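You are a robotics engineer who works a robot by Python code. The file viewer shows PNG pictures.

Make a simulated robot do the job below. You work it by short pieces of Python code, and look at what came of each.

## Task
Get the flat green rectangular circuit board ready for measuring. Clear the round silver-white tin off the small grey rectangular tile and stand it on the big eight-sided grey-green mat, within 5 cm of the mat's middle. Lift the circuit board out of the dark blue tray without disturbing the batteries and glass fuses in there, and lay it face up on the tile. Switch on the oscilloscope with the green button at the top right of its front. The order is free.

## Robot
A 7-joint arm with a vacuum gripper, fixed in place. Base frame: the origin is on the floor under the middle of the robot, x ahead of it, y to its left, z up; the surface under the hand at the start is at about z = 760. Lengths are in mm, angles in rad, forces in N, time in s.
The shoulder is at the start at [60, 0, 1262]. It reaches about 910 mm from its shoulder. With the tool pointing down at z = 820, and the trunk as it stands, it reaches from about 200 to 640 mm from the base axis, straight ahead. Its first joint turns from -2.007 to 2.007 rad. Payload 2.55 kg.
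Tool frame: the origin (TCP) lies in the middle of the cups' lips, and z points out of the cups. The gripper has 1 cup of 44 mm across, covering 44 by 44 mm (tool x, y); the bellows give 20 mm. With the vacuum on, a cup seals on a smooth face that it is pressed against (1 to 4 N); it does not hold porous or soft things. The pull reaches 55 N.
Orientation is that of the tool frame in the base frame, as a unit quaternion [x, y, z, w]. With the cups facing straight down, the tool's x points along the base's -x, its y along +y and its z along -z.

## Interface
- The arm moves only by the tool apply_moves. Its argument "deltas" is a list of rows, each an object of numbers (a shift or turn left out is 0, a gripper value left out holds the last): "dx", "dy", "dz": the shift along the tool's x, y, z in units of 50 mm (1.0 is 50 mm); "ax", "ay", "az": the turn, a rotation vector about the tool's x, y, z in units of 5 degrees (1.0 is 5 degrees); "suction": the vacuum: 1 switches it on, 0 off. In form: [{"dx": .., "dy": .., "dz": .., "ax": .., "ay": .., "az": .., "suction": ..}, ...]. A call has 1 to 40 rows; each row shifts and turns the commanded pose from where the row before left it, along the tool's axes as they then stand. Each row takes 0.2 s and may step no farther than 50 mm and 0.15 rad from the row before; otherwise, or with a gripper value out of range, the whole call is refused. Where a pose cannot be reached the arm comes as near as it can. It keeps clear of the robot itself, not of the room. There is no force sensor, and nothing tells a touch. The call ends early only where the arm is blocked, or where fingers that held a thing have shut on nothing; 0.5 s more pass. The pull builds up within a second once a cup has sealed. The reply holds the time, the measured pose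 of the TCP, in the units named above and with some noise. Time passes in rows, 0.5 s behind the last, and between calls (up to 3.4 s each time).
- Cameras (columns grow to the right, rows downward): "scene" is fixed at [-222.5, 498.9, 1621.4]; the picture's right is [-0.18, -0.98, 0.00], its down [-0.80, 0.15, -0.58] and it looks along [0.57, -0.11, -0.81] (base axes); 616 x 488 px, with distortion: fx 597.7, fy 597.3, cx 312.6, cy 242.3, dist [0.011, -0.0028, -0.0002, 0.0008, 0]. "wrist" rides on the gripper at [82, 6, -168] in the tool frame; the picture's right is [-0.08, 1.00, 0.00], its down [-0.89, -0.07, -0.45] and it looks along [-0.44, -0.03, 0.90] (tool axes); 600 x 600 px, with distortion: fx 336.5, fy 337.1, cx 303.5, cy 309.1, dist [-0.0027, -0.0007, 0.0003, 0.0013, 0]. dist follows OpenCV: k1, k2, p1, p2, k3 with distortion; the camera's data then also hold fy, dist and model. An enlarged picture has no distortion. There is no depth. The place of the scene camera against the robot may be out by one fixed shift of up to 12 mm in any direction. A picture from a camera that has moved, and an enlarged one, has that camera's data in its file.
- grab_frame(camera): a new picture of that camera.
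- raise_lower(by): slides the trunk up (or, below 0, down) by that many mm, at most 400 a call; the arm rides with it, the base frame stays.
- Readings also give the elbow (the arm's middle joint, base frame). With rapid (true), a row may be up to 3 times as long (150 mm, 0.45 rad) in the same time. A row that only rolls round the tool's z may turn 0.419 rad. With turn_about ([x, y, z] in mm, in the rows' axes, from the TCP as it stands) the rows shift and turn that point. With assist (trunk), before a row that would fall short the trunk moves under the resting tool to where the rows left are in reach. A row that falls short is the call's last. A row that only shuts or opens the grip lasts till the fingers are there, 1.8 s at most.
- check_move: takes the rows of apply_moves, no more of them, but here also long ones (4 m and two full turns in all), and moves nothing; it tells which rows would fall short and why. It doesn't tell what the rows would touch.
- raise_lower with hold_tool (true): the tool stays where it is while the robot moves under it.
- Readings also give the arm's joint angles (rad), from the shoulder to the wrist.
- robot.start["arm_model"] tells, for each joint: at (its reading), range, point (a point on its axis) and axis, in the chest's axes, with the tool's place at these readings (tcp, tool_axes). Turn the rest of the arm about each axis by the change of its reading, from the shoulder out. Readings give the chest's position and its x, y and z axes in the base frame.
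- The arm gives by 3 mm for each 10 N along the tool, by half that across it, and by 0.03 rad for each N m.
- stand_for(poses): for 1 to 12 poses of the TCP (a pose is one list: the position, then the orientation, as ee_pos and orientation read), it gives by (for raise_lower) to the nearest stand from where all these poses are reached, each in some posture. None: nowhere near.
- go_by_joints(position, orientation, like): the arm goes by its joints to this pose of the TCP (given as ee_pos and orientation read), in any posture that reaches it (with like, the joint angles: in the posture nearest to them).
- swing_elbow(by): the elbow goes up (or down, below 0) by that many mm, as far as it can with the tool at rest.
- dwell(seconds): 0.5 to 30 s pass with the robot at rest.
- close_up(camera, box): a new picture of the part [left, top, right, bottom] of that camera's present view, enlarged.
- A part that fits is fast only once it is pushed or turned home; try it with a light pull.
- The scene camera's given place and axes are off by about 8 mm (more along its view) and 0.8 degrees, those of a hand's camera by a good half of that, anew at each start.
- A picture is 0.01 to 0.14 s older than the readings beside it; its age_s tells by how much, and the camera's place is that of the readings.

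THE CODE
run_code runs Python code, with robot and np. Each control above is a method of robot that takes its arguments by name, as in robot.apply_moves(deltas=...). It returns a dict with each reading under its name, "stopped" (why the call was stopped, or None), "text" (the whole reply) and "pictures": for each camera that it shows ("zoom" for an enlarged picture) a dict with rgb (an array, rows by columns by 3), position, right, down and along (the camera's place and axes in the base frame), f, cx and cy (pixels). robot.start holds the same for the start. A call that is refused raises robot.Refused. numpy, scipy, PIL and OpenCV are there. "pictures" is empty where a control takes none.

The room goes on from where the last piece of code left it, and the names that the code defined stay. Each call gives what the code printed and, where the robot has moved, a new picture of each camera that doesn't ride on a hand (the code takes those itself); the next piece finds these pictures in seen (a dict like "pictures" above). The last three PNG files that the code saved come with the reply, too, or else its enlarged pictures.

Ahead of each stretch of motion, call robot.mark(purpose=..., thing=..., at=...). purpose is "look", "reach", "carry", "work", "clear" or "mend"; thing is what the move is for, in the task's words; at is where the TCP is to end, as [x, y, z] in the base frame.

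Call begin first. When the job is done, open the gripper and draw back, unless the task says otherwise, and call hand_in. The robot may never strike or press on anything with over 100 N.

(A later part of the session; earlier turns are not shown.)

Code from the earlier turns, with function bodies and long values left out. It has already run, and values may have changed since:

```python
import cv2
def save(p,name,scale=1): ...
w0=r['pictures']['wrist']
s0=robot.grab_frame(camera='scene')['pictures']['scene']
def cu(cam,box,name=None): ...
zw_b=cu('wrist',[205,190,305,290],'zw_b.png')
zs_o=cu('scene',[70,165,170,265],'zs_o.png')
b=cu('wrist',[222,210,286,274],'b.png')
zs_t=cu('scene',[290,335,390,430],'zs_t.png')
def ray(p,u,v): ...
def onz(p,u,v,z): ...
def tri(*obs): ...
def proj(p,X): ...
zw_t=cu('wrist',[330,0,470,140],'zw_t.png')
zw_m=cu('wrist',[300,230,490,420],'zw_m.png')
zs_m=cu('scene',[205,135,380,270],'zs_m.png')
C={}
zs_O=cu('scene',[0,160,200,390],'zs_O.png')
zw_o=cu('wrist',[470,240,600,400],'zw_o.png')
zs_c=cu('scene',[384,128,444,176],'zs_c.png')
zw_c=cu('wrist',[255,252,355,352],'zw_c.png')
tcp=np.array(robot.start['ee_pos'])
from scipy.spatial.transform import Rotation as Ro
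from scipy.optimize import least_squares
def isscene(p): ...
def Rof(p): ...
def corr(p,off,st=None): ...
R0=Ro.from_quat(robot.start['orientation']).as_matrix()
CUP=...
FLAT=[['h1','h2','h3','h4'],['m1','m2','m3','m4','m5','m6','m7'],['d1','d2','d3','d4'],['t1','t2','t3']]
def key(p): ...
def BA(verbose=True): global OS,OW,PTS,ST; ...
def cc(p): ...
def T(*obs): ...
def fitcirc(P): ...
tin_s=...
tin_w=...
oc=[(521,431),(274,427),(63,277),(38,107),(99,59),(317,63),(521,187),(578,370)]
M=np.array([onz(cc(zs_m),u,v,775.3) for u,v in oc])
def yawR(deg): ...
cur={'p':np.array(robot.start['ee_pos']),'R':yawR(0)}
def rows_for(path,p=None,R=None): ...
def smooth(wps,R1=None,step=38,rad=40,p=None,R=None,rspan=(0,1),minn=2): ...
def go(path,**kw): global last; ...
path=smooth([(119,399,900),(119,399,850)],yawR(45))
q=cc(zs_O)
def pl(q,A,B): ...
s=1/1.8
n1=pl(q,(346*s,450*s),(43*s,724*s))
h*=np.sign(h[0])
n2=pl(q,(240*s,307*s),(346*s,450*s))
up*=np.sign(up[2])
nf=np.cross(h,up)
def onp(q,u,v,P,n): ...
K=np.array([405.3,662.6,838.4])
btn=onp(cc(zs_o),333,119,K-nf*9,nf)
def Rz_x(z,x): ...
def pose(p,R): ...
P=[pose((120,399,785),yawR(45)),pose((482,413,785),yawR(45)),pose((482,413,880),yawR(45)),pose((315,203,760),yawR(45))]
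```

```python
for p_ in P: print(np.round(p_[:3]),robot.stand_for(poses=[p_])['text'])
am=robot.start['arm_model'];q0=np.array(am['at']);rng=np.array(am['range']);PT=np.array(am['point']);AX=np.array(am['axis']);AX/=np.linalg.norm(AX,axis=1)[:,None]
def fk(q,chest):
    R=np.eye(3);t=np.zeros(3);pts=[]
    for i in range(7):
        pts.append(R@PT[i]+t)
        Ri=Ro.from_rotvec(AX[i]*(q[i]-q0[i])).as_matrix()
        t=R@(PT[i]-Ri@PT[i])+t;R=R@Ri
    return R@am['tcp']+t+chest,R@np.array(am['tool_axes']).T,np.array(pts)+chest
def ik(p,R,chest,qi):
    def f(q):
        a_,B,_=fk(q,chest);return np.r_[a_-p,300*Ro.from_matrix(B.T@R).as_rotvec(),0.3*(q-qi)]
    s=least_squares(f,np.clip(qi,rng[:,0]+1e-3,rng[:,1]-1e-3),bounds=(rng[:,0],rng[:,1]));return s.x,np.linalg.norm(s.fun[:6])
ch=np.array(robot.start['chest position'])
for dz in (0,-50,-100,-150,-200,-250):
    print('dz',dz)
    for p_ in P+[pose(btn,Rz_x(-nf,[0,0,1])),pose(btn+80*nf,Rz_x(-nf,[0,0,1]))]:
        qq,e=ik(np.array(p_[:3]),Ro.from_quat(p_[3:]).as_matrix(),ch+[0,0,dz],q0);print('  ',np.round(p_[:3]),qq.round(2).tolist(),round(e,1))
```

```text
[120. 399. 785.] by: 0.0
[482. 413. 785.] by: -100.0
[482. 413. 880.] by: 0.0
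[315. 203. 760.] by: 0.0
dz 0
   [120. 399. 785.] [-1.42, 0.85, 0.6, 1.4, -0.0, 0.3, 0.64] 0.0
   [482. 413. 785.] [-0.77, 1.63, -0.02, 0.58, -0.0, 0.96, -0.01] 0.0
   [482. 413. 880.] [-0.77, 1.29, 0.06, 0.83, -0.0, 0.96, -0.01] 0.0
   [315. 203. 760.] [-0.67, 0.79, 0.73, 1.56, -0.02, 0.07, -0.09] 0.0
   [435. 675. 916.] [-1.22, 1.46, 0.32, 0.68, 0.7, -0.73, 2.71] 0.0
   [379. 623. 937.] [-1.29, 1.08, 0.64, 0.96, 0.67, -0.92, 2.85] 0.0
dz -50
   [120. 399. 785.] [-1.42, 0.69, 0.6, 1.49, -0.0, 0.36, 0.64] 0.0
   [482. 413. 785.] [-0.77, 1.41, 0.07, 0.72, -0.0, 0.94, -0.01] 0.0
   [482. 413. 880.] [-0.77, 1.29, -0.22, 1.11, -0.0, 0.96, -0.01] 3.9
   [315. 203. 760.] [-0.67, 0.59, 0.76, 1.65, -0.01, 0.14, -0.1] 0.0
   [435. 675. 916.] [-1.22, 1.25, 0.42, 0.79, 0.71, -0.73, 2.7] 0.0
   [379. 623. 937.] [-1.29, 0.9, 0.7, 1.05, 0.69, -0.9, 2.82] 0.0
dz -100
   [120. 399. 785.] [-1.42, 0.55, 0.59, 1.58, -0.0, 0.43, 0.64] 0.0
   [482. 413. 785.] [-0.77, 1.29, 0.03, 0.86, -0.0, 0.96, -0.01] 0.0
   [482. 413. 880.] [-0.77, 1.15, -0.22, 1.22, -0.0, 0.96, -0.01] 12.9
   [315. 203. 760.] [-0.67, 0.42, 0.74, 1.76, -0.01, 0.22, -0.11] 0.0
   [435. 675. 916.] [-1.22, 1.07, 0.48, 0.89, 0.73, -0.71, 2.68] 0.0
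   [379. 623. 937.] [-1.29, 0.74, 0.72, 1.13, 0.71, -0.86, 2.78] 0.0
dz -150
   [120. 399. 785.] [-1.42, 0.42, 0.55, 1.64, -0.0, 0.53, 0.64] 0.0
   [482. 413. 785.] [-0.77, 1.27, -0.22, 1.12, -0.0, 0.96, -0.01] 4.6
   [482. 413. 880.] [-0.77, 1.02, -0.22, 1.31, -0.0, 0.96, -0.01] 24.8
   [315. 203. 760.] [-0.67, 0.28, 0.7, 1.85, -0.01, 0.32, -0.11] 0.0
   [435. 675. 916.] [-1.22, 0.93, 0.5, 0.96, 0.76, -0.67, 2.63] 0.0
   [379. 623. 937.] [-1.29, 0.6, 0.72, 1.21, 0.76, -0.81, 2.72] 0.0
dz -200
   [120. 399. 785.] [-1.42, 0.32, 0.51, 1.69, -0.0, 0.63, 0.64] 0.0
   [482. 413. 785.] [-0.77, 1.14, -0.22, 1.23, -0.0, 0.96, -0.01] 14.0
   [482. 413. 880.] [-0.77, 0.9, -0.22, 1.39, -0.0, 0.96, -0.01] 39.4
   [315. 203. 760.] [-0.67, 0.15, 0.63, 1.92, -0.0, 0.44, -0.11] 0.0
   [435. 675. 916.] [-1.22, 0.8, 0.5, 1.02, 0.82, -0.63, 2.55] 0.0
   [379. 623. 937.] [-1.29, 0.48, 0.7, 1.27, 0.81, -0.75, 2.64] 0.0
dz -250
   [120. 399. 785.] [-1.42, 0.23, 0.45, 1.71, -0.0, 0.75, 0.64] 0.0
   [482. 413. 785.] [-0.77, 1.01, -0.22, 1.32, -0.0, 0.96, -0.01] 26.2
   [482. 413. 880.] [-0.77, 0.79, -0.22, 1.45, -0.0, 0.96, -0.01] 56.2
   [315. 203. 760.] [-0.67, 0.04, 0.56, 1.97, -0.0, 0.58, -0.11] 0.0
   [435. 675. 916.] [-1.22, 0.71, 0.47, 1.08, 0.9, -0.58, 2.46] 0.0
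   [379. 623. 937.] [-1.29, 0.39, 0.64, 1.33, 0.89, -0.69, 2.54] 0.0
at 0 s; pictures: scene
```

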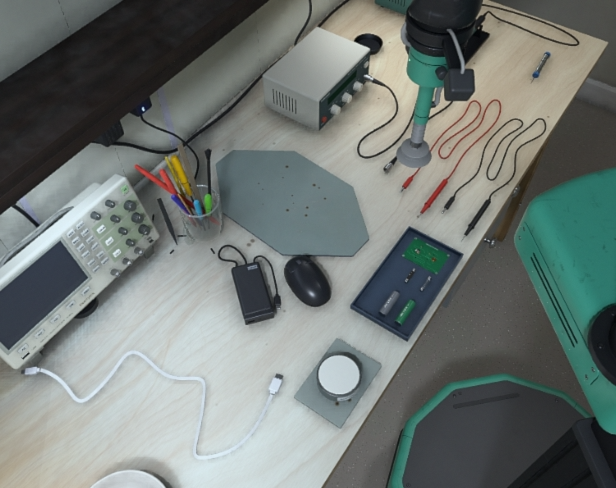

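```python
def chk(wps,dz=0,start=None):
    path=[(np.array(p,float)-[0,0,dz],R) for p,R in wps]
    return robot.check_move(deltas=rows_for(path))['text']
Y=yawR(45)
for dz in (0,-40,-80):
  for m in ((482,413),(471,402)):
    print(dz,m,chk([((120,399,850),Y),((120,399,780),Y),((120,399,860),Y),((*m,850),Y),((*m,780),Y),((*m,850),Y),((315,203,840),Y),((315,203,755),Y),((315,203,830),Y),((120,399,830),Y),((120,399,760),Y)],dz))
```

```text
0 (482, 413) every row is in reach
0 (471, 402) every row is in reach
-40 (482, 413) every row is in reach
-40 (471, 402) every row is in reach
-80 (482, 413) would fall short: row 4, 10, 11 (row 4: joint 6 at its end (1 is at the shoulder); short by 9.0 mm and 0.0 rad; another posture of the arm reaches the last pose; with assist the robot looks for a place from which the rows are in reach)
-80 (471, 402) would fall short: row 10, 11 (row 10: the arm would meet the robot's body; short by 171.0 mm and 0.0 rad; another posture of the arm reaches the last pose; with assist the robot looks for a place from which the rows are in reach)
at 0 s; pictures: scene
```

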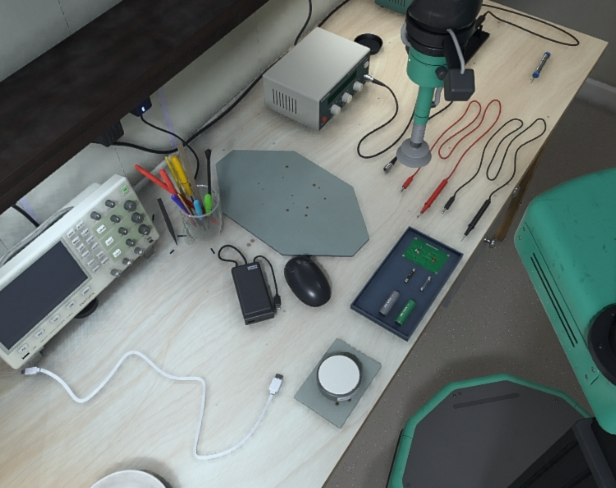

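```python
z1=cu('scene',[0,0,290,230],'z1.png');z2=cu('wrist',[440,440,600,600],'z2.png')
for z in (1100,1150,1200,1250,1300):
    X=onz(cc(s0),135,106,z);W=onz(cc(w0),540,568,z);print(z,X,(X[0]+X[1])/2**.5,W,(W[0]+W[1])/2**.5)
```

```text
1100 [ 407.9  616.4 1100. ] 724.2371844215955 [ 510.5  450.9 1100. ] 679.819531166876
1150 [ 348.6  605.4 1150. ] 674.6175164572721 [ 404.9  396.3 1150. ] 566.5343838796684
1200 [ 289.3  594.5 1200. ] 624.9978484929488 [ 299.3  341.7 1200. ] 453.24923659246105
1250 [ 230.1  583.6 1250. ] 575.3781805286255 [ 193.7  287.1 1250. ] 339.9640893052536
1300 [ 170.8  572.7 1300. ] 525.7585125643022 [  88.1  232.5 1300. ] 226.67894201804614
at 0 s; pictures: z1.png, z2.png
```

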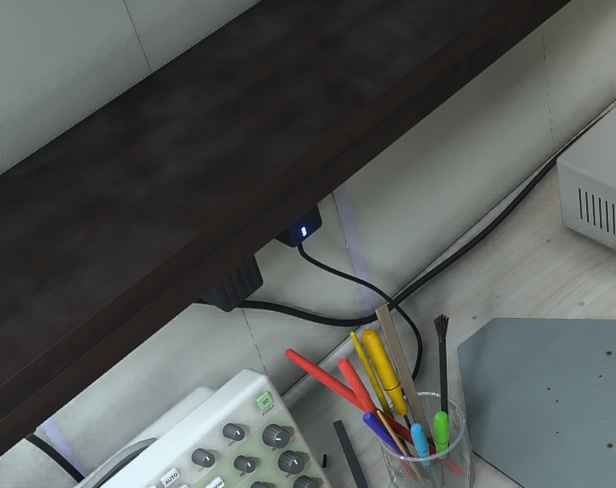

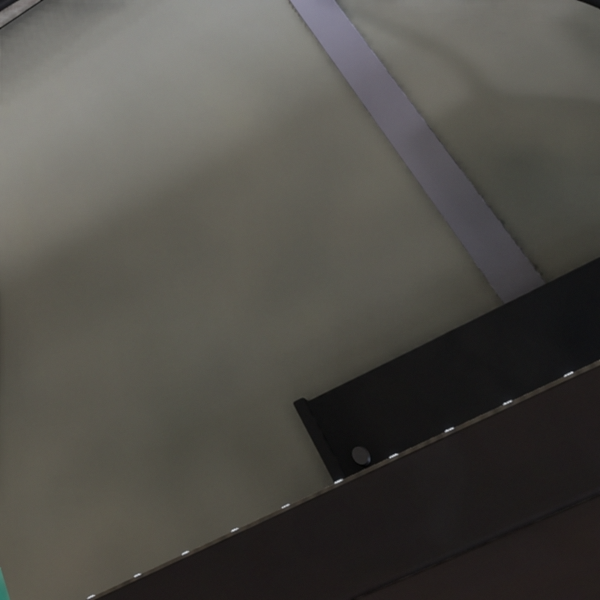

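```python
robot.mark(purpose='reach',thing='round silver-white tin',at=[120,399,793])
go(smooth([(120,399,900),(120,399,845)],yawR(45)))
w1=robot.grab_frame(camera='wrist')['pictures']['wrist'];save(w1,'w1.png',1.6)
zw1=cu('wrist',[190,140,420,370]);save(zw1,'zw1.png',1.6)
zs1=cu('scene',[290,320,390,430]);save(zs1,'zs1.png',1.6)
S1=dict(last)
```

```text
time: 3.6
ee_pos: [120.0, 395.4, 846.8]
orientation: [-0.385, 0.923, -0.001, 0.0]
joint angles: [-1.421, 0.625, 0.634, 1.522, -0.002, 0.36, 0.634]
elbow: [98.0, 251.4, 1402.9]
joints allow a turn about the tool's z of: [2.269, -3.491]
trunk travel left (down, up): [-814.0, 176.0]
chest position: [-1.0, 2.9, 1261.1]
chest axes: [[1.0, 0.0, 0.0004], [0.0, 1.0, -0.0029], [-0.0004, 0.0029, 1.0]]
aim [120. 399. 845.] err [ 0.  -3.6  1.8] [ 0.1  0.  -0.3] None
at 4 s; pictures: scene, w1.png, zw1.png, zs1.png
```

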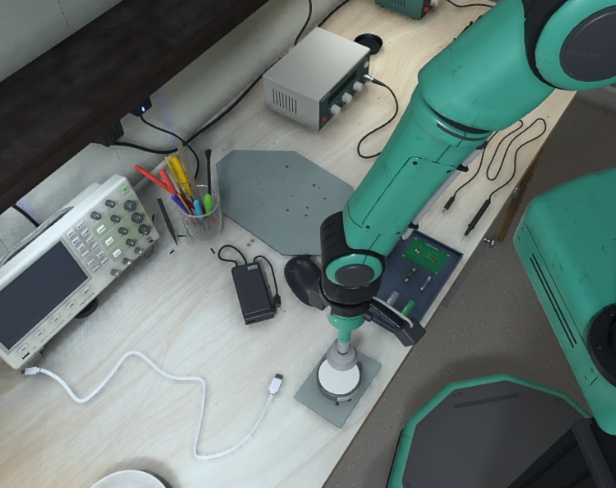

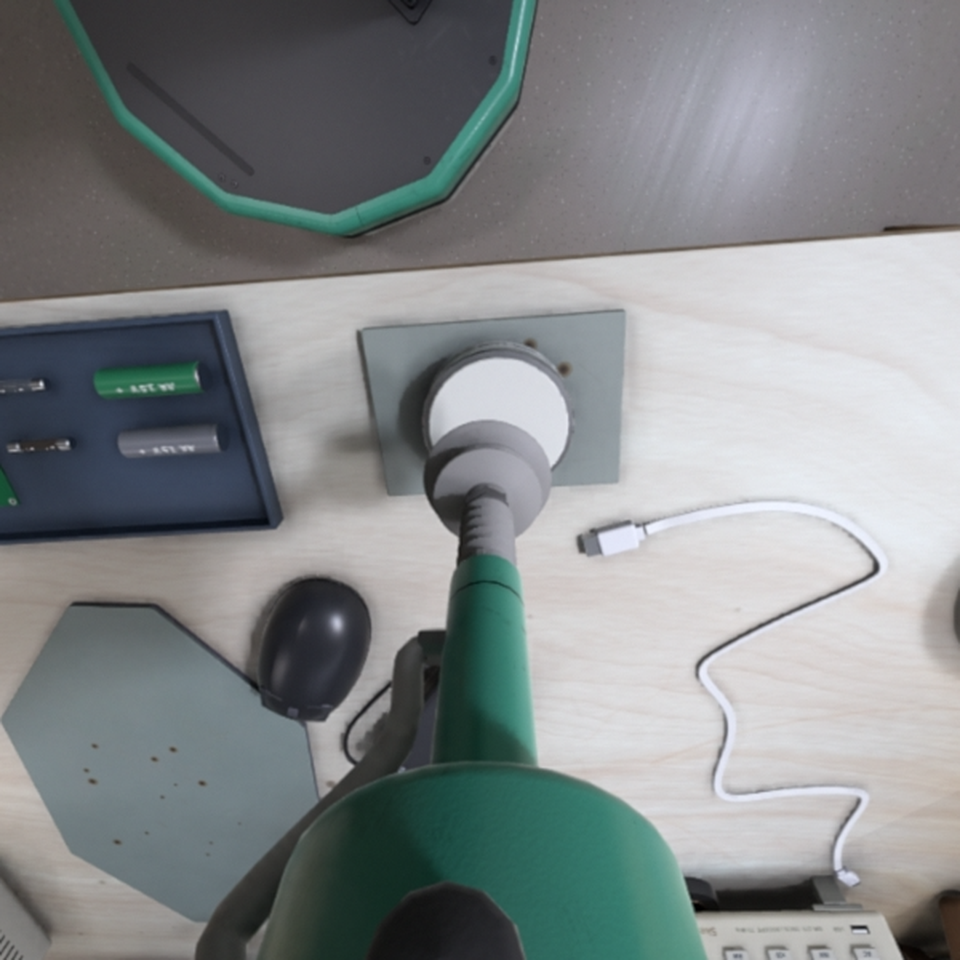

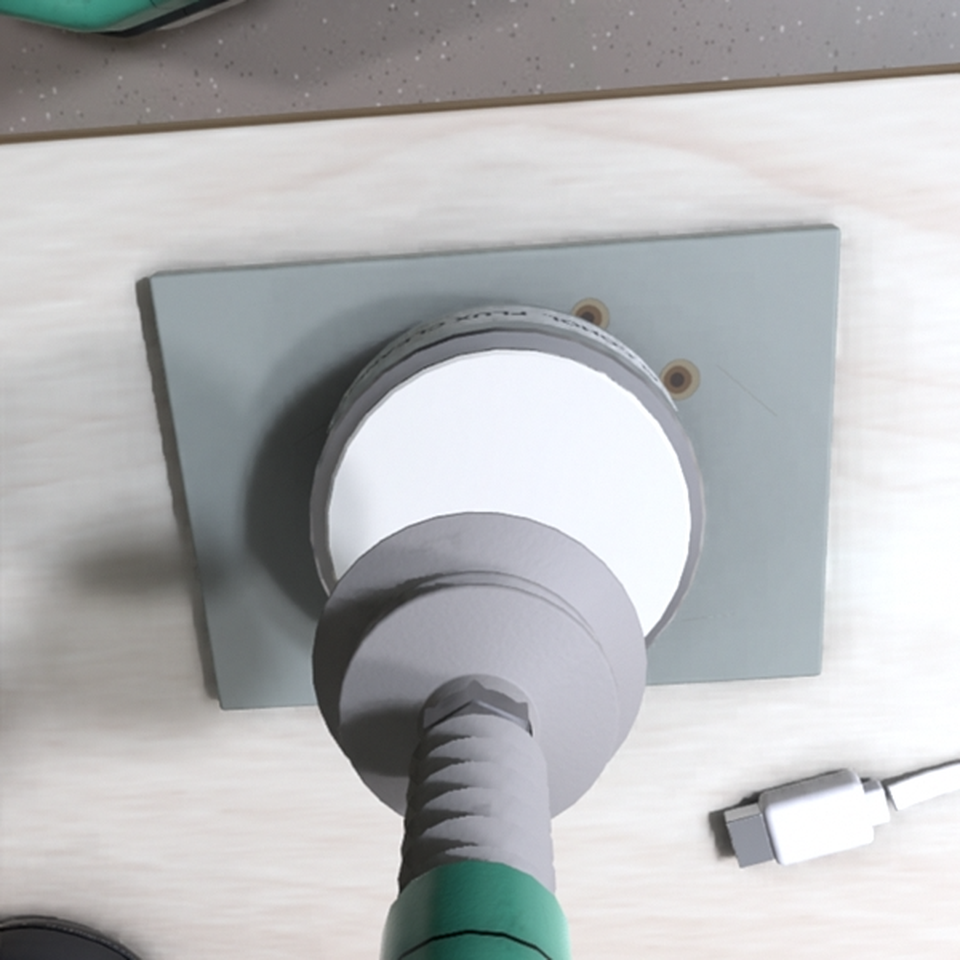

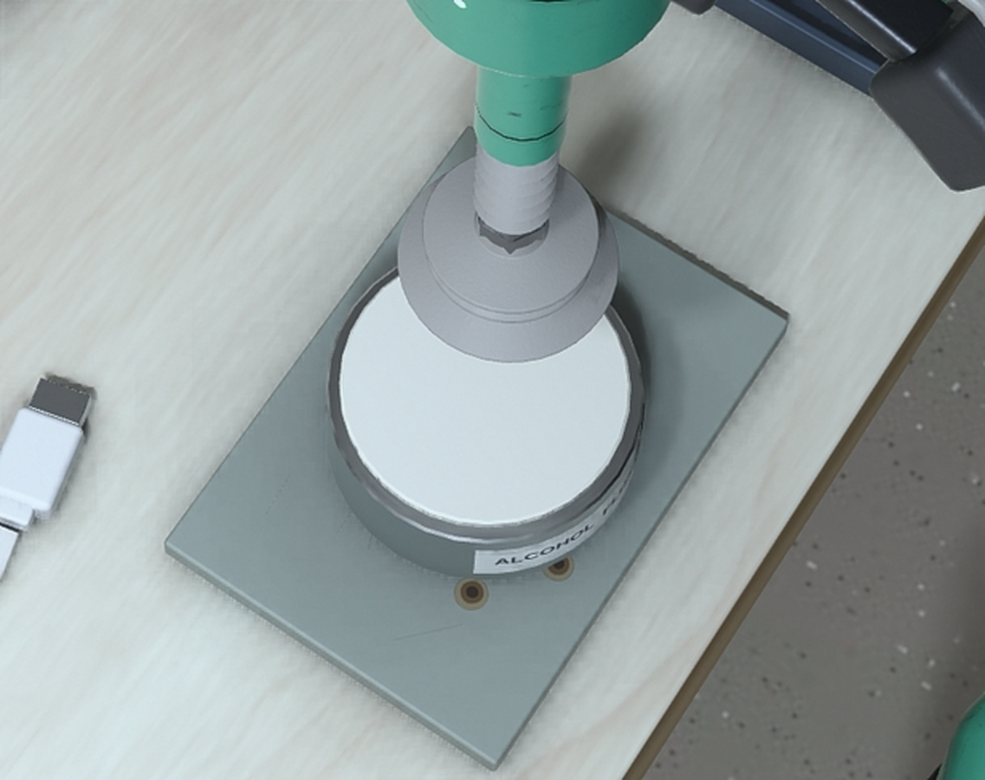

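```python
zw1m=cu('wrist',[30,440,160,570],'zw1m.png')
zw1b=cu('wrist',[0,220,110,330],'zw1b.png')
zs1c=cu('scene',[318,335,368,375]);save(zs1c,'zs1c.png',1.6)
for k in ('m1','m2','m3','m4','m5','m6','m7','d3'): print(k,proj(cc(zw1m),PTS[k]))
print(proj(cc(zw1b),PTS['h4']))
print(zw1m['position'],zw1['position'],w1['position'])
```

```text
m1 [158.4 437.5]
m2 [ 84.5 263.3]
m3 [ 89.5 161.8]
m4 [318.9 171. ]
m5 [404.8 267.5]
m6 [422.5 472. ]
m7 [513.9 382.6]
d3 [114.  552.9]
[-26.3 543.8]
[  55.6  343.  1014.2] [  55.6  343.  1014.2] [  55.6  343.  1014.2]
at 4 s; pictures: zw1m.png, zw1b.png, zs1c.png
```

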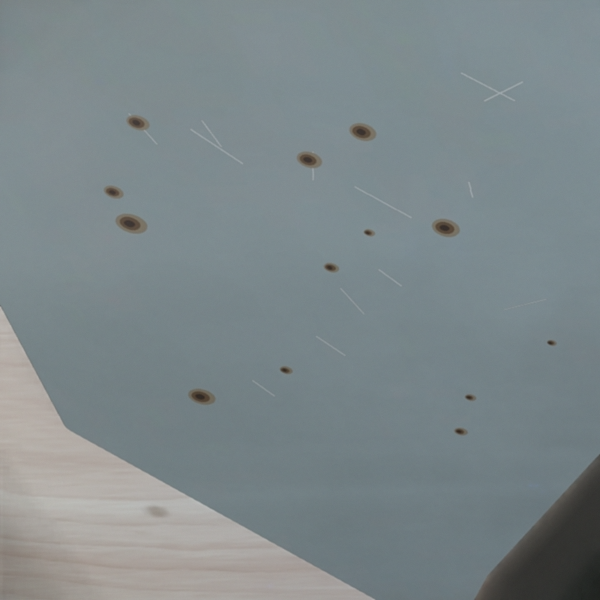

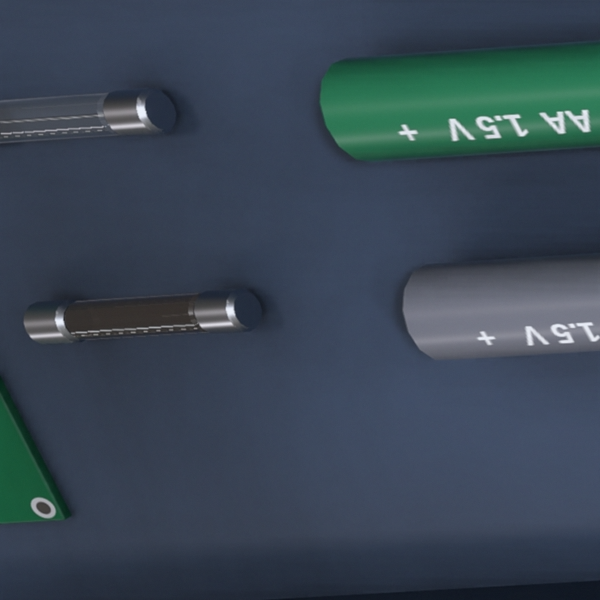

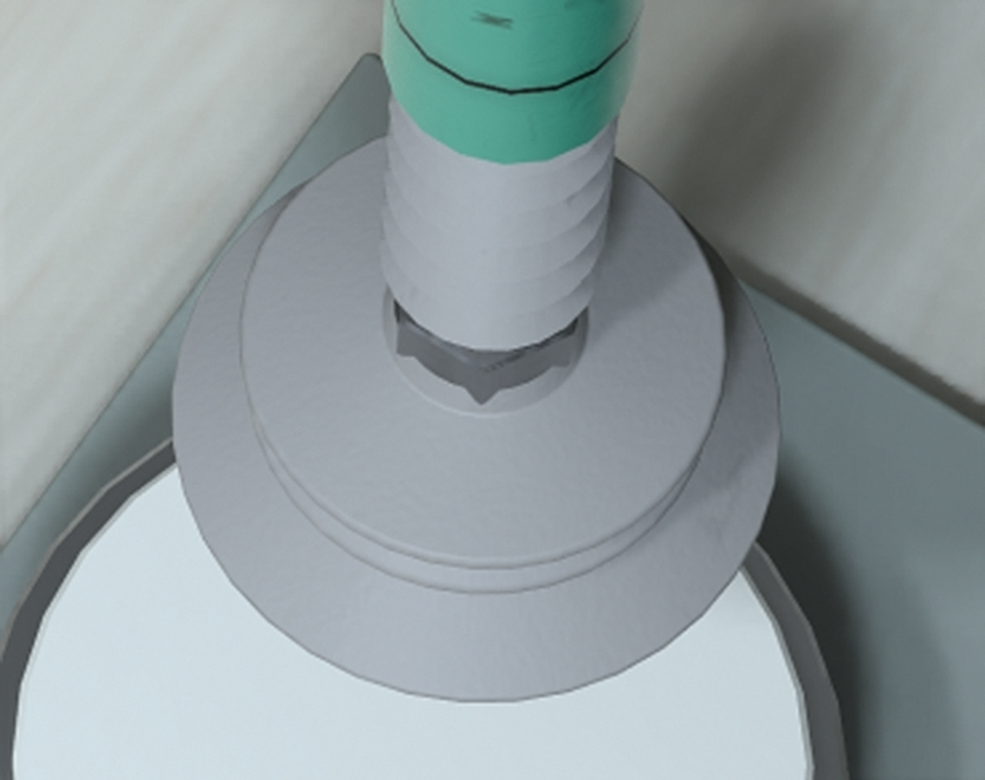

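```python
for k,uv in {'m1':(201,396.5),'m2':(130,223.5),'m3':(137,122.5),'m4':(362,132),'m5':(445,228),'m6':(460.5,431.5),'m7':(551,342.5),'d3':(156.5,511.5)}.items(): C[k].append((zw1m,*uv))
C['h4'].append((zw1b,43,508))
C['b1']=[(zs1,471.5/1.6,592.5/1.6),(zw1,678/1.6,380/1.6)]
C['b2']=[(zs1,559.5/1.6,565/1.6),(zw1,589/1.6,317/1.6)]
FLAT.append(['b1','b2'])
for k in ('t1','t2','t3'): C['_'+k]=C.pop(k)
FLAT=[g for g in FLAT if 't1' not in g]
CUP.append((zs1c,np.array([(172,410),(180,340),(205,285),(183,490),(215,560),(270,625),(350,674),(440,699),(520,701),(600,683),(680,638),(740,574),(773,490),(779,410),(765,340),(735,272)])/1.6,np.array(S1['ee_pos']),Ro.from_quat(S1['orientation']).as_matrix()))
BA()
tin_w1=np.array([(328,510),(338,460),(368,407),(420,367),(495,350),(570,360),(635,398),(677,455),(692,520),(683,575),(650,630),(333,570)])/1.6
for z in (780,785,790,795,800):
    print(z,*[fitcirc([onz(cc(p),u,v,z) for u,v in L]) for p,L in ((zs_t,tin_s),(zw_t,tin_w),(zw1,tin_w1))])
```

```text
cup [0.  0.2 0.1 0.1 0.1 0.1 0.1 0.1 0.1 0.2 0.6 0.6 0.4 0.4 0.7 0.7]
cup [ 0.1  0.2  0.1  0.1  0.2  0.2  0.1  0.1  0.   0.1 -0.  -0.2 -0.1  0.1
  0.1  0.2  0.4  0.1  0.   0.2]
cup [ 0.6  0.8  0.7  0.5  0.5  0.5  0.2  0.1  0.1  0.1  0.1  0.2 -0.1 -0.1
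  0.   0.4]
cost 18.588842335677104
OS [ -1.   -6.7 -16.2] [-0.29, -0.21, -0.1] OW [1.2 5.  1.8] [0.15, -0.27, -0.69]
h1 [356.3 207.1 764.4] [1.4 0.9 1.6]
h2 [310.7 161.1 764.3] [1.4 0.9 1.6]
h3 [278.8 192.8 764.5] [1.3 0.8 1.6]
h4 [324.5 238.8 764.3] [1.3 0.8 1.5]
cu [306.3 188.7 765.6] [1.3 0.9 1.7]
cutip [306.4 188.7 768.1] [1.3 0.8 1.7]
ag [329.  211.2 765.3] [1.3 0.9 1.7]
agtip [329.1 211.1 767.3] [1.3 0.9 1.7]
m1 [570.2 407.6 764.6] [1.7 1.6 1.5]
m2 [513.7 363.7 764.7] [1.5 1.4 1.5]
m3 [476.9 349.8 764.6] [1.4 1.3 1.5]
m4 [443.6 391.9 764.5] [1.3 1.2 1.5]
m5 [462.1 423.8 764.5] [1.3 1.3 1.5]
m6 [536.9 468.  764.5] [1.6 1.6 1.5]
m7 [485.2 466.9 764.5] [1.4 1.4 1.5]
d1 [407.8 496.3 759.6] [1.2 1.2 1.6]
d2 [400.4 503.8 759.6] [1.2 1.2 1.6]
d3 [642.7 422.7 759.6] [2.  1.9 1.6]
d4 [642.9 525.5 759.6] [1.9 2.1 1.6]
b1 [ 81.  408.7 769.8] [0.7 0.4 1.7]
b2 [ 83.4 389.5 769.9] [0.7 0.4 1.7]
780 (array([121.6, 397.6]), np.float64(30.982474586476634)) (array([115.7, 401.8]), np.float64(31.167954632133103)) (array([118.9, 402.4]), np.float64(32.09708971656456))
785 (array([119.6, 398.2]), np.float64(30.802026267704548)) (array([116.5, 400.6]), np.float64(30.83735097857901)) (array([117.6, 401.2]), np.float64(31.41459729587823))
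790 (array([117.6, 398.8]), np.float64(30.621577948941265)) (array([117.4, 399.4]), np.float64(30.506747325030183)) (array([116.3, 400.1]), np.float64(30.732104875193855))
795 (array([115.5, 399.4]), np.float64(30.441129630165435)) (array([118.2, 398.2]), np.float64(30.17614367147811)) (array([115.1, 398.9]), np.float64(30.04961245450624))
800 (array([113.5, 400. ]), np.float64(30.260681311397025)) (array([119., 397.]), np.float64(29.845540017928048)) (array([113.8, 397.7]), np.float64(29.367120033819614))
at 4 s; pictures: none, as the robot has not moved
```

```python
tc={'t1':[(zs_t,293,13),(zw_t,236,572),(zw1,222/1.6,708/1.6)],'t2':[(zs_t,522,155),(zw_t,34,356),(zw1,153/1.6,276/1.6)],'t3':[(zs_t,71,317),(zw_t,559,202),(zw1,821/1.6,674/1.6)],'t4':[(zs_t,309,475),(zw1,839/1.6,230/1.6)]}
for k,o in tc.items(): print(k,T(*o))
print(ST)
for z in (764,767,770):
    print(z,[onz(cc(o[-1][0]),*o[-1][1:],z)[:2] for o in tc.values()],[onz(cc(o[0][0]),*o[0][1:],z)[:2] for o in tc.values()])
```

```text
t1 (array([188.4, 386.8, 765.9]), [0.9, 0.3, 1.2])
t2 (array([129.7, 327.9, 764.5]), [1.1, 0.4, 1.4])
t3 (array([104.6, 470.8, 765.5]), [0.4, 0.6, 0.8])
t4 (array([ 45.4, 411.5, 768.2]), [0.1, 0.1])
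{(np.float64(55.6), np.float64(343.0), np.float64(1014.2)): array([ 0.2, -0.6,  0.3, -0. , -0. ,  0. ]), (np.float64(186.9), np.float64(285.4), np.float64(1251.1)): array([ 0.3,  0.6, -0.3,  0. ,  0. , -0. ])}
764 [array([188.5, 387.9]), array([128.7, 328.8]), array([104.2, 472. ]), array([ 45.3, 412.7])] [array([190. , 385.9]), array([130.8, 327. ]), array([105.3, 470.4]), array([ 46.7, 411. ])]
767 [array([186.9, 387.4]), array([127.9, 329. ]), array([103.7, 470.5]), array([ 45.4, 411.9])] [array([188.6, 386.3]), array([129.5, 327.6]), array([104.1, 470.5]), array([ 45.8, 411.3])]
770 [array([185.4, 386.9]), array([127.1, 329.2]), array([103.1, 469. ]), array([ 45.6, 411.1])] [array([187.2, 386.7]), array([128.3, 328.2]), array([103. , 470.6]), array([ 44.8, 411.7])]
at 4 s; pictures: none, as the robot has not moved
```

```python
def sync():
    cur['p']=np.array(last['ee_pos'],float)
sync()
robot.mark(purpose='reach',thing='round silver-white tin',at=[117,399.5,785])
Y=yawR(45)
go([((118.5,397.5,832),Y),((117,399.5,811),Y),((117,399.5,797),Y,1),((117,399.5,790),Y),((117,399.5,785),Y)])
zw2=cu('wrist',[190,140,420,370]);save(zw2,'zw2.png',1.6)
zs2=cu('scene',[290,320,390,430]);save(zs2,'zs2.png',1.6)
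```

```text
time: 4.9
ee_pos: [116.3, 400.2, 790.5]
orientation: [-0.385, 0.923, -0.001, 0.0]
joint angles: [-1.428, 0.819, 0.634, 1.372, -0.002, 0.319, 0.641]
elbow: [99.4, 273.1, 1351.6]
joints allow a turn about the tool's z of: [2.269, -3.665]
trunk travel left (down, up): [-814.0, 176.0]
chest position: [-1.4, -1.4, 1262.5]
chest axes: [[1.0, -0.0002, 0.0013], [0.0002, 1.0, 0.0018], [-0.0013, -0.0018, 1.0]]
aim [117.  399.5 785. ] err [-0.7  0.7  5.5] [ 0.1  0.  -0.3] None
at 5 s; pictures: scene, zw2.png, zs2.png
```

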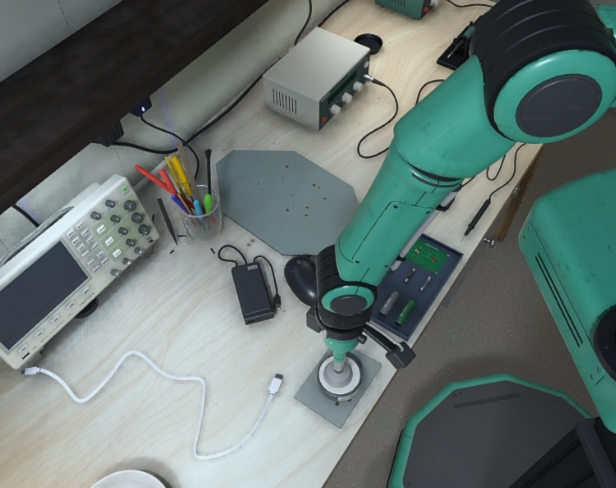

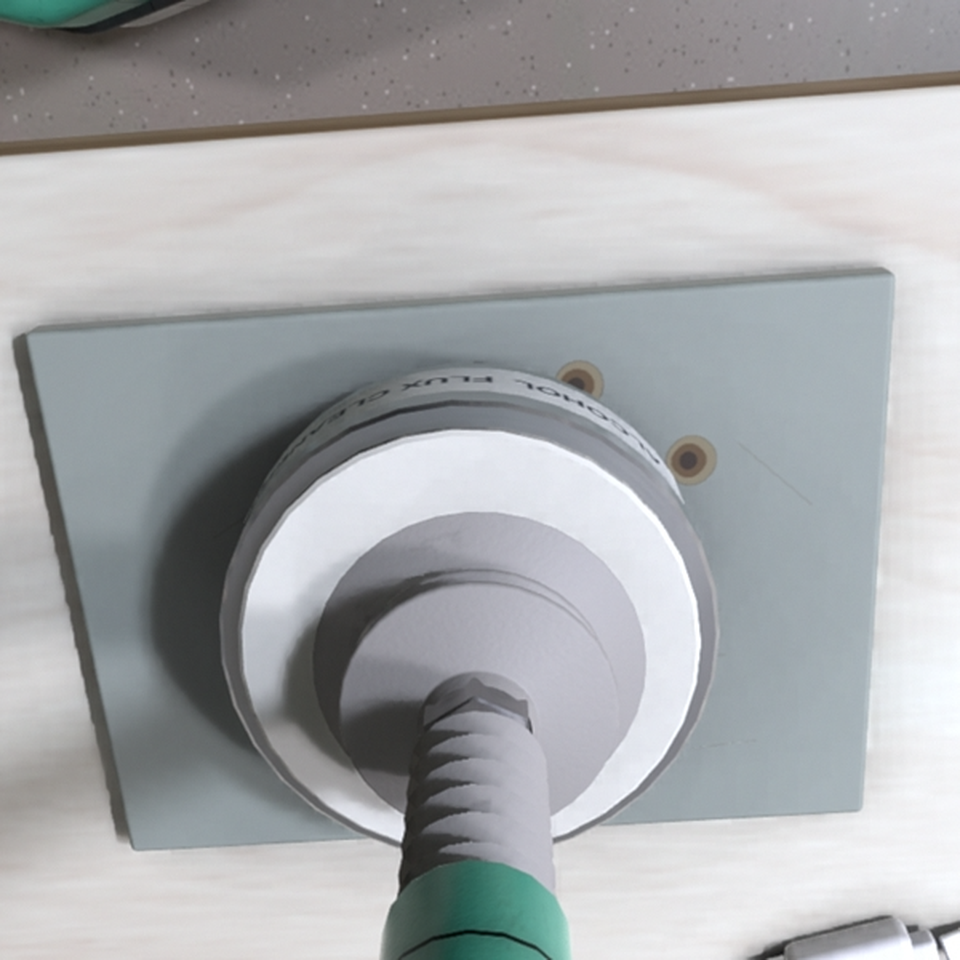

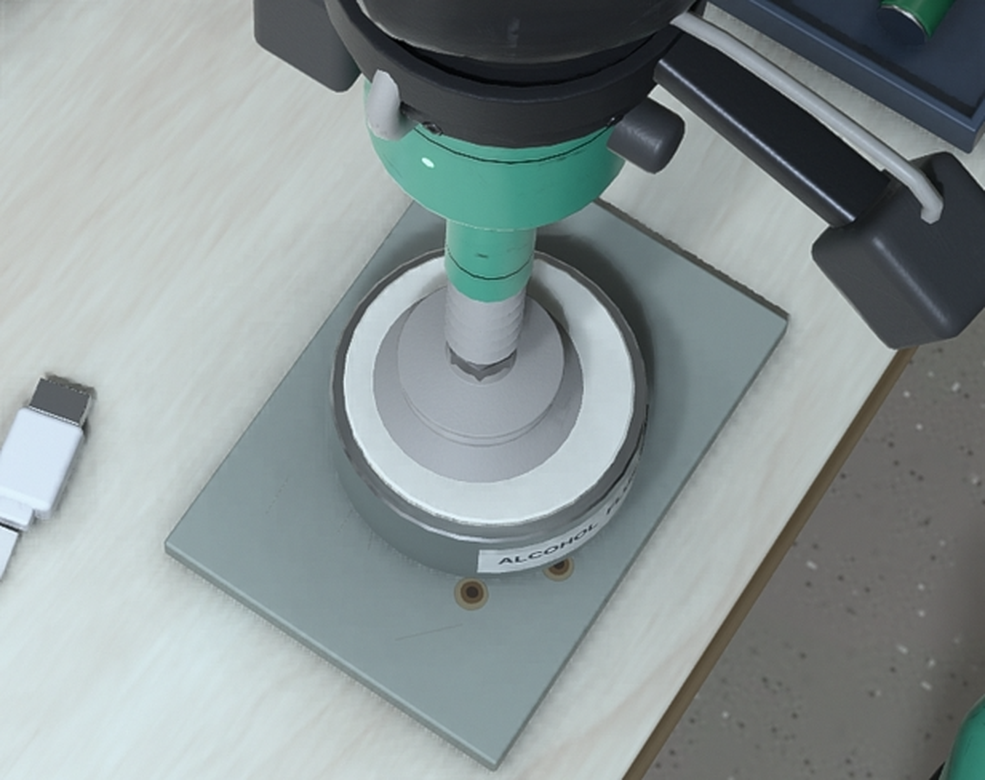

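```python
M=np.array([onz(cc(zs_m),u,v,764.5) for u,v in oc]);matc=M.mean(0);print(matc)
robot.mark(purpose='carry',thing='round silver-white tin',at=[481,411,789])
go(smooth([(117,399.5,835),(140,400,860)],rad=30,step=28))
w3=robot.grab_frame(camera='wrist')['pictures']['wrist'];save(w3,'w3.png',1.3)
zs3=cu('scene',[280,300,400,430]);save(zs3,'zs3.png',1.3)
```

```text
[487.3 416.4 764.5]
time: 6.8
ee_pos: [139.9, 400.5, 858.7]
orientation: [-0.385, 0.923, -0.002, 0.0]
joint angles: [-1.372, 0.623, 0.609, 1.501, -0.003, 0.414, 0.586]
elbow: [110.8, 246.2, 1410.9]
joints allow a turn about the tool's z of: [2.269, -3.491]
trunk travel left (down, up): [-814.0, 176.0]
chest position: [-1.7, -0.5, 1260.4]
chest axes: [[1.0, 0.0, 0.0013], [0.0, 1.0, -0.0001], [-0.0013, 0.0001, 1.0]]
aim [140. 400. 860.] err [-0.1  0.5 -1.3] [ 0.2  0.1 -0.3] None
at 7 s; pictures: scene, w3.png, zs3.png
```

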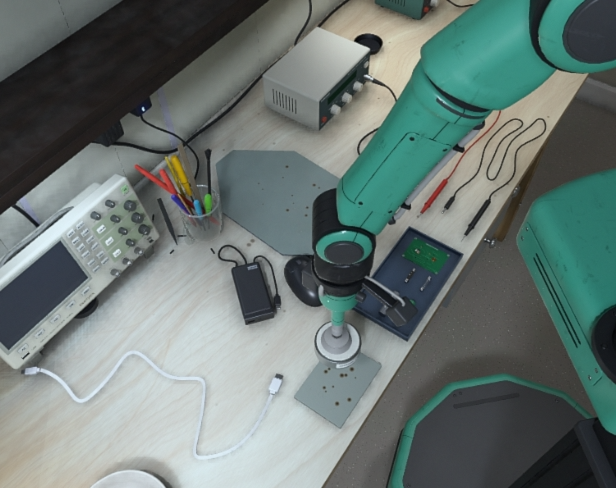

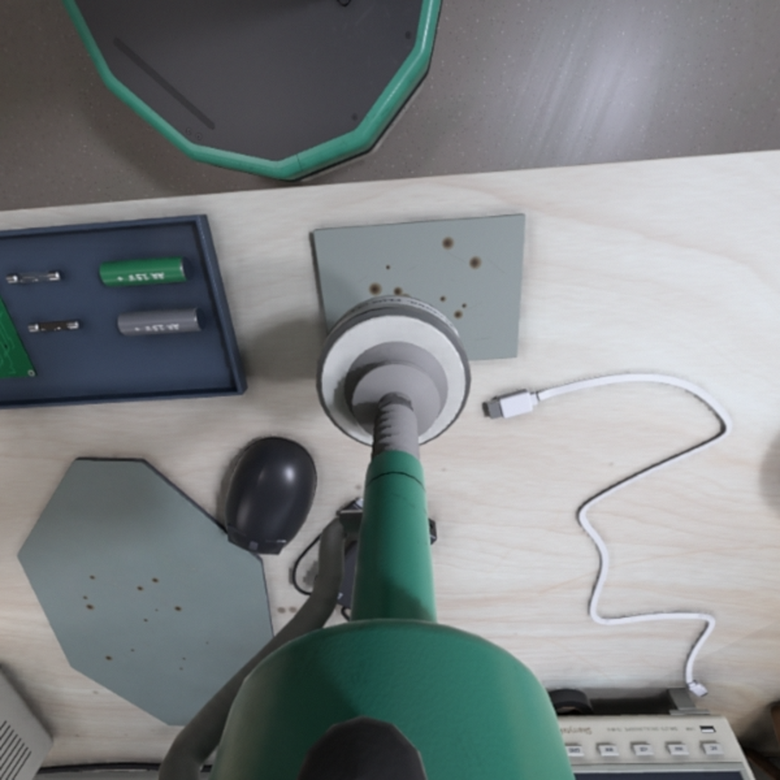

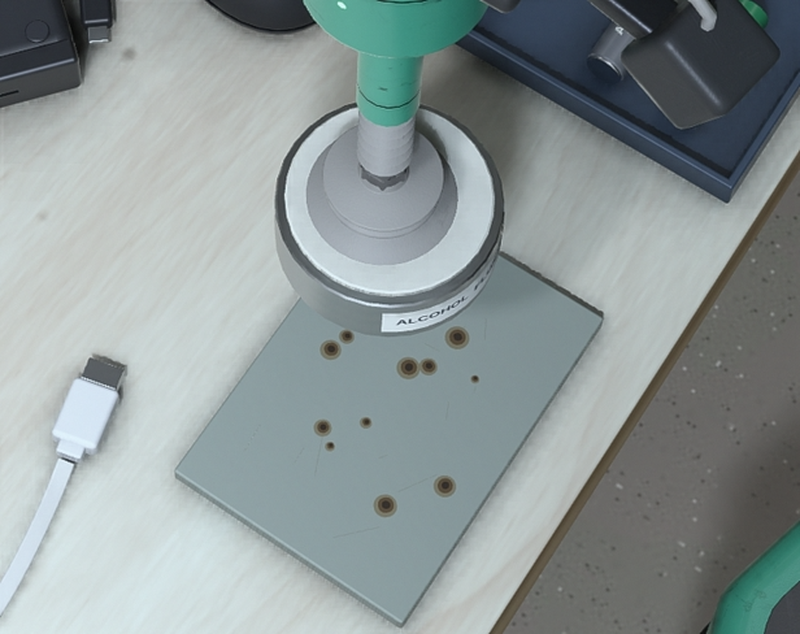

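```python
path=smooth([(481,411,858),(481,411,797)],rad=50)+[((481,411,792),Y),((481,411,788.5),Y)]
t=robot.check_move(deltas=rows_for(path))['text'];print(t)
if t.startswith('every'):
    go(path)
    w4=robot.grab_frame(camera='wrist')['pictures']['wrist'];save(w4,'w4.png',1.6)
    zs4=cu('scene',[235,140,355,250]);save(zs4,'zs4.png',1.3)
```

```text
every row is in reach
time: 10.6
ee_pos: [481.2, 413.6, 790.4]
orientation: [-0.385, 0.923, -0.001, 0.0]
joint angles: [-0.773, 1.597, 0.075, 0.483, 0.0, 0.988, -0.016]
elbow: [278.0, 217.9, 1206.1]
joints allow a turn about the tool's z of: [2.967, -2.967]
trunk travel left (down, up): [-814.0, 176.0]
chest position: [-2.9, -1.8, 1261.9]
chest axes: [[1.0, 0.0, 0.0029], [0.0, 1.0, 0.0005], [-0.0029, -0.0005, 1.0]]
aim [481.  411.  788.5] err [0.2 2.6 1.9] [ 0.1  0.  -0.3] None
at 11 s; pictures: scene, w4.png, zs4.png
```

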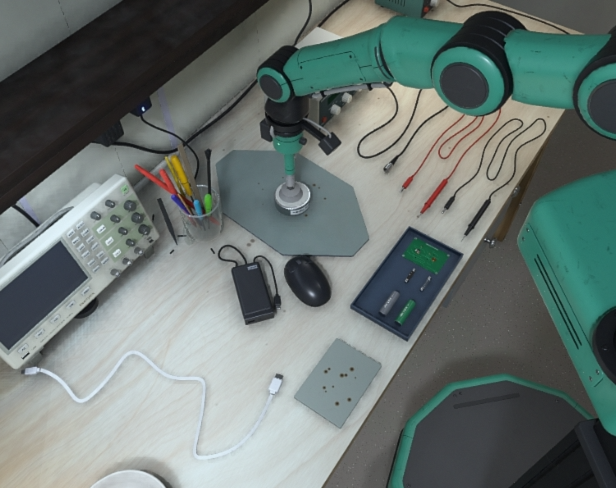

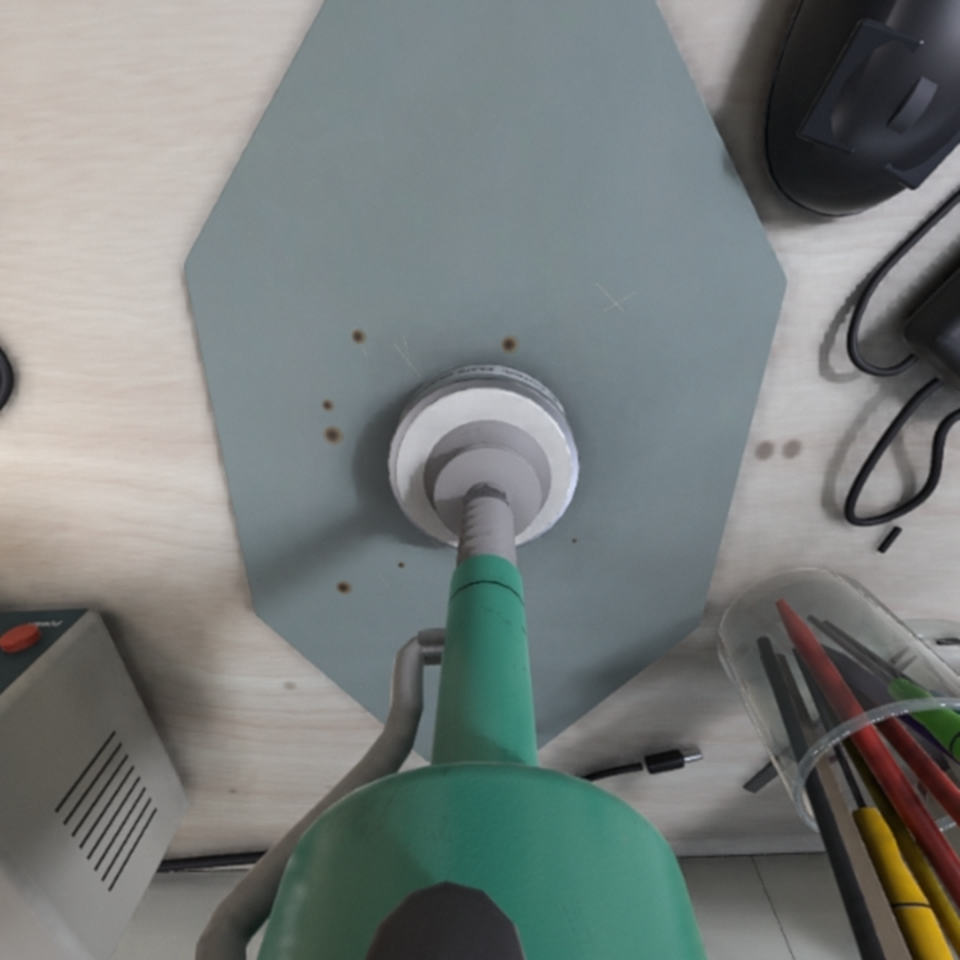

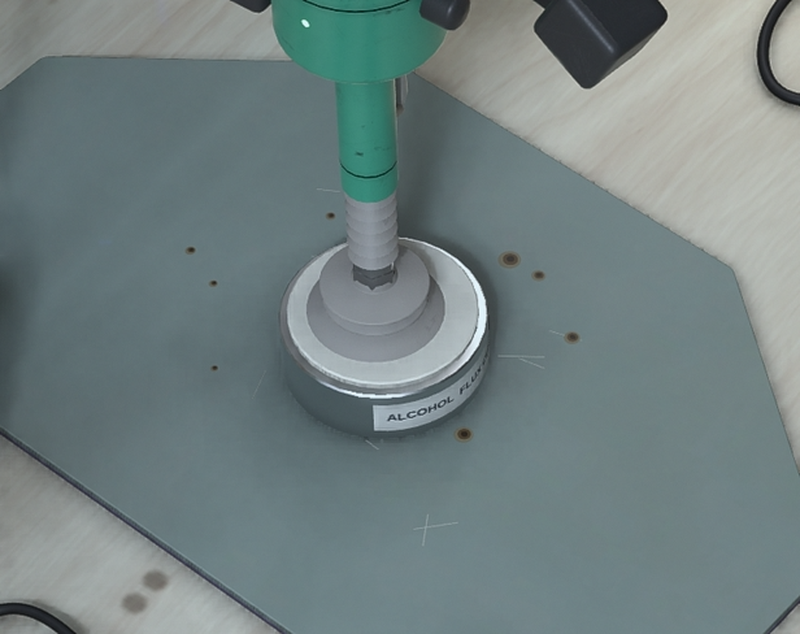

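```python
S4=dict(last)
def blob(p,uv,r=14,dark=True):
    g=cv2.GaussianBlur(p['rgb'].astype(np.float32).mean(2),(0,0),1.0)
    u,v=uv
    for it in range(4):
        x0,y0=max(0,int(u-r)),max(0,int(v-r));W=g[y0:int(v+r+1),x0:int(u+r+1)]
        if not dark: W=-W
        bg=np.percentile(W,75);w=np.clip(bg-W-0.5*(bg-W.min()),0,None)
        yy,xx=np.mgrid[:W.shape[0],:W.shape[1]];u,v=x0+(w*xx).sum()/w.sum(),y0+(w*yy).sum()/w.sum()
    return float(u),float(v)
zw4=cu('wrist',[170,190,420,440]);zw4b=cu('wrist',[420,200,600,380])
def wz(w,z,u,v):
    o,d=ray(w,u,v);return proj(z,o+d*300)
for k,uv in {'m1':(344,587),'m2':(333,435),'m3':(358,336),'m4':(509,344),'m7':(574,541),'d3':(290,686)}.items():
    g=wz(w4,zw4,uv[0]/1.6,uv[1]/1.6);bb=blob(zw4,g,16);print(k,g,bb);C[k].append((zw4,*bb))
for k,uv in {'d1':(765,451),'d2':(792,449)}.items():
    g=wz(w4,zw4b,uv[0]/1.6,uv[1]/1.6);bb=blob(zw4b,g,24);print(k,g,bb);C[k].append((zw4b,*bb))
C['b1'].append((zw2,688/1.6,460/1.6));C['b2'].append((zw2,577/1.6,383.5/1.6))
BA()
tc['t1'].append((zw2,134/1.6,848/1.6));tc['t2'].append((zw2,28/1.6,333/1.6));tc['t3'].append((zw2,862/1.6,809/1.6));tc['t4'].append((zw2,893/1.6,275/1.6))
for k,o in tc.items(): print(k,T(*o))
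zw4p=cu('wrist',[400,330,600,600],'zw4p.png')
```

```text
m1 [108.3 424.2] (106.49879253834237, 424.629154816669)
m2 [ 91.8 196.7] (90.27860956495321, 196.2956096209427)
m3 [129.2  48.4] (128.50028521542552, 48.77864268772721)
m4 [355.8  60.6] (354.9676800301215, 60.98965599949753)
m7 [453.1 355.3] (452.934365221332, 354.4299220275897)
d3 [ 27.  572.6] (26.48790261112139, 572.2953653122382)
d1 [193.6 273.2] (191.9472638902995, 272.5209521590307)
d2 [249.8 269. ] (248.50629155429797, 268.99009432572456)
cup [-0.1  0.1  0.1  0.1 -0.1 -0.1 -0.1 -0.1  0.   0.2  0.6  0.7  0.6  0.6
  0.9  0.9]
cup [ 0.1  0.1  0.   0.1  0.1  0.2  0.1  0.  -0.   0.  -0.1 -0.2 -0.1  0.
  0.1  0.2  0.4  0.  -0.   0.1]
cup [ 0.8  0.9  0.7  0.8  0.8  0.8  0.6  0.4  0.4  0.3  0.2  0.2 -0.2 -0.3
 -0.2  0.1]
cost 22.93357606630378
OS [ -0.3  -7.  -17.4] [-0.3, -0.26, -0.06] OW [1.3 4.7 2.2] [0.15, -0.29, -0.63]
h1 [357.5 206.7 762.4] [0.9 0.6 1.3]
h2 [311.6 160.6 762.4] [0.9 0.6 1.3]
h3 [279.6 192.4 762.5] [0.8 0.6 1.3]
h4 [325.5 238.4 762.3] [0.8 0.5 1.3]
cu [307.1 188.3 763.7] [0.9 0.6 1.4]
cutip [307.3 188.2 766.3] [0.9 0.6 1.4]
ag [330.  210.8 763.3] [0.9 0.6 1.4]
agtip [330.1 210.7 765.4] [0.9 0.6 1.4]
m1 [572.5 407.7 762.4] [1.  0.8 1.2]
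m2 [515.7 363.7 762.5] [0.9 0.7 1.1]
m3 [478.8 349.7 762.5] [0.8 0.6 1.1]
m4 [445.4 392.1 762.3] [0.8 0.6 1.1]
m5 [464.  424.1 762.4] [0.9 0.7 1.2]
m6 [539.1 468.5 762.3] [1.  0.8 1.2]
m7 [487.3 467.4 762.2] [0.8 0.7 1.1]
d1 [409.7 496.9 757.3] [0.7 0.7 1.2]
d2 [402.2 504.4 757.3] [0.7 0.7 1.2]
d3 [645.2 423.  757.3] [1.3 0.9 1.2]
d4 [645.7 526.1 757.3] [1.3 1.  1.2]
b1 [ 80.9 409.  769.4] [0.6 0.4 1.5]
b2 [ 83.2 389.9 769.5] [0.6 0.4 1.5]
t1 (array([188.9, 387.4, 764. ]), [1.4, 0.7, 1.0, 1.1])
t2 (array([130.1, 328.2, 762. ]), [1.6, 0.5, 1.3, 0.7])
t3 (array([104.6, 471.5, 764.5]), [0.6, 1.4, 0.7, 1.1])
t4 (array([ 45.3, 411.9, 767.8]), [0.1, 0.1, 0.1])
at 11 s; pictures: zw4p.png
```

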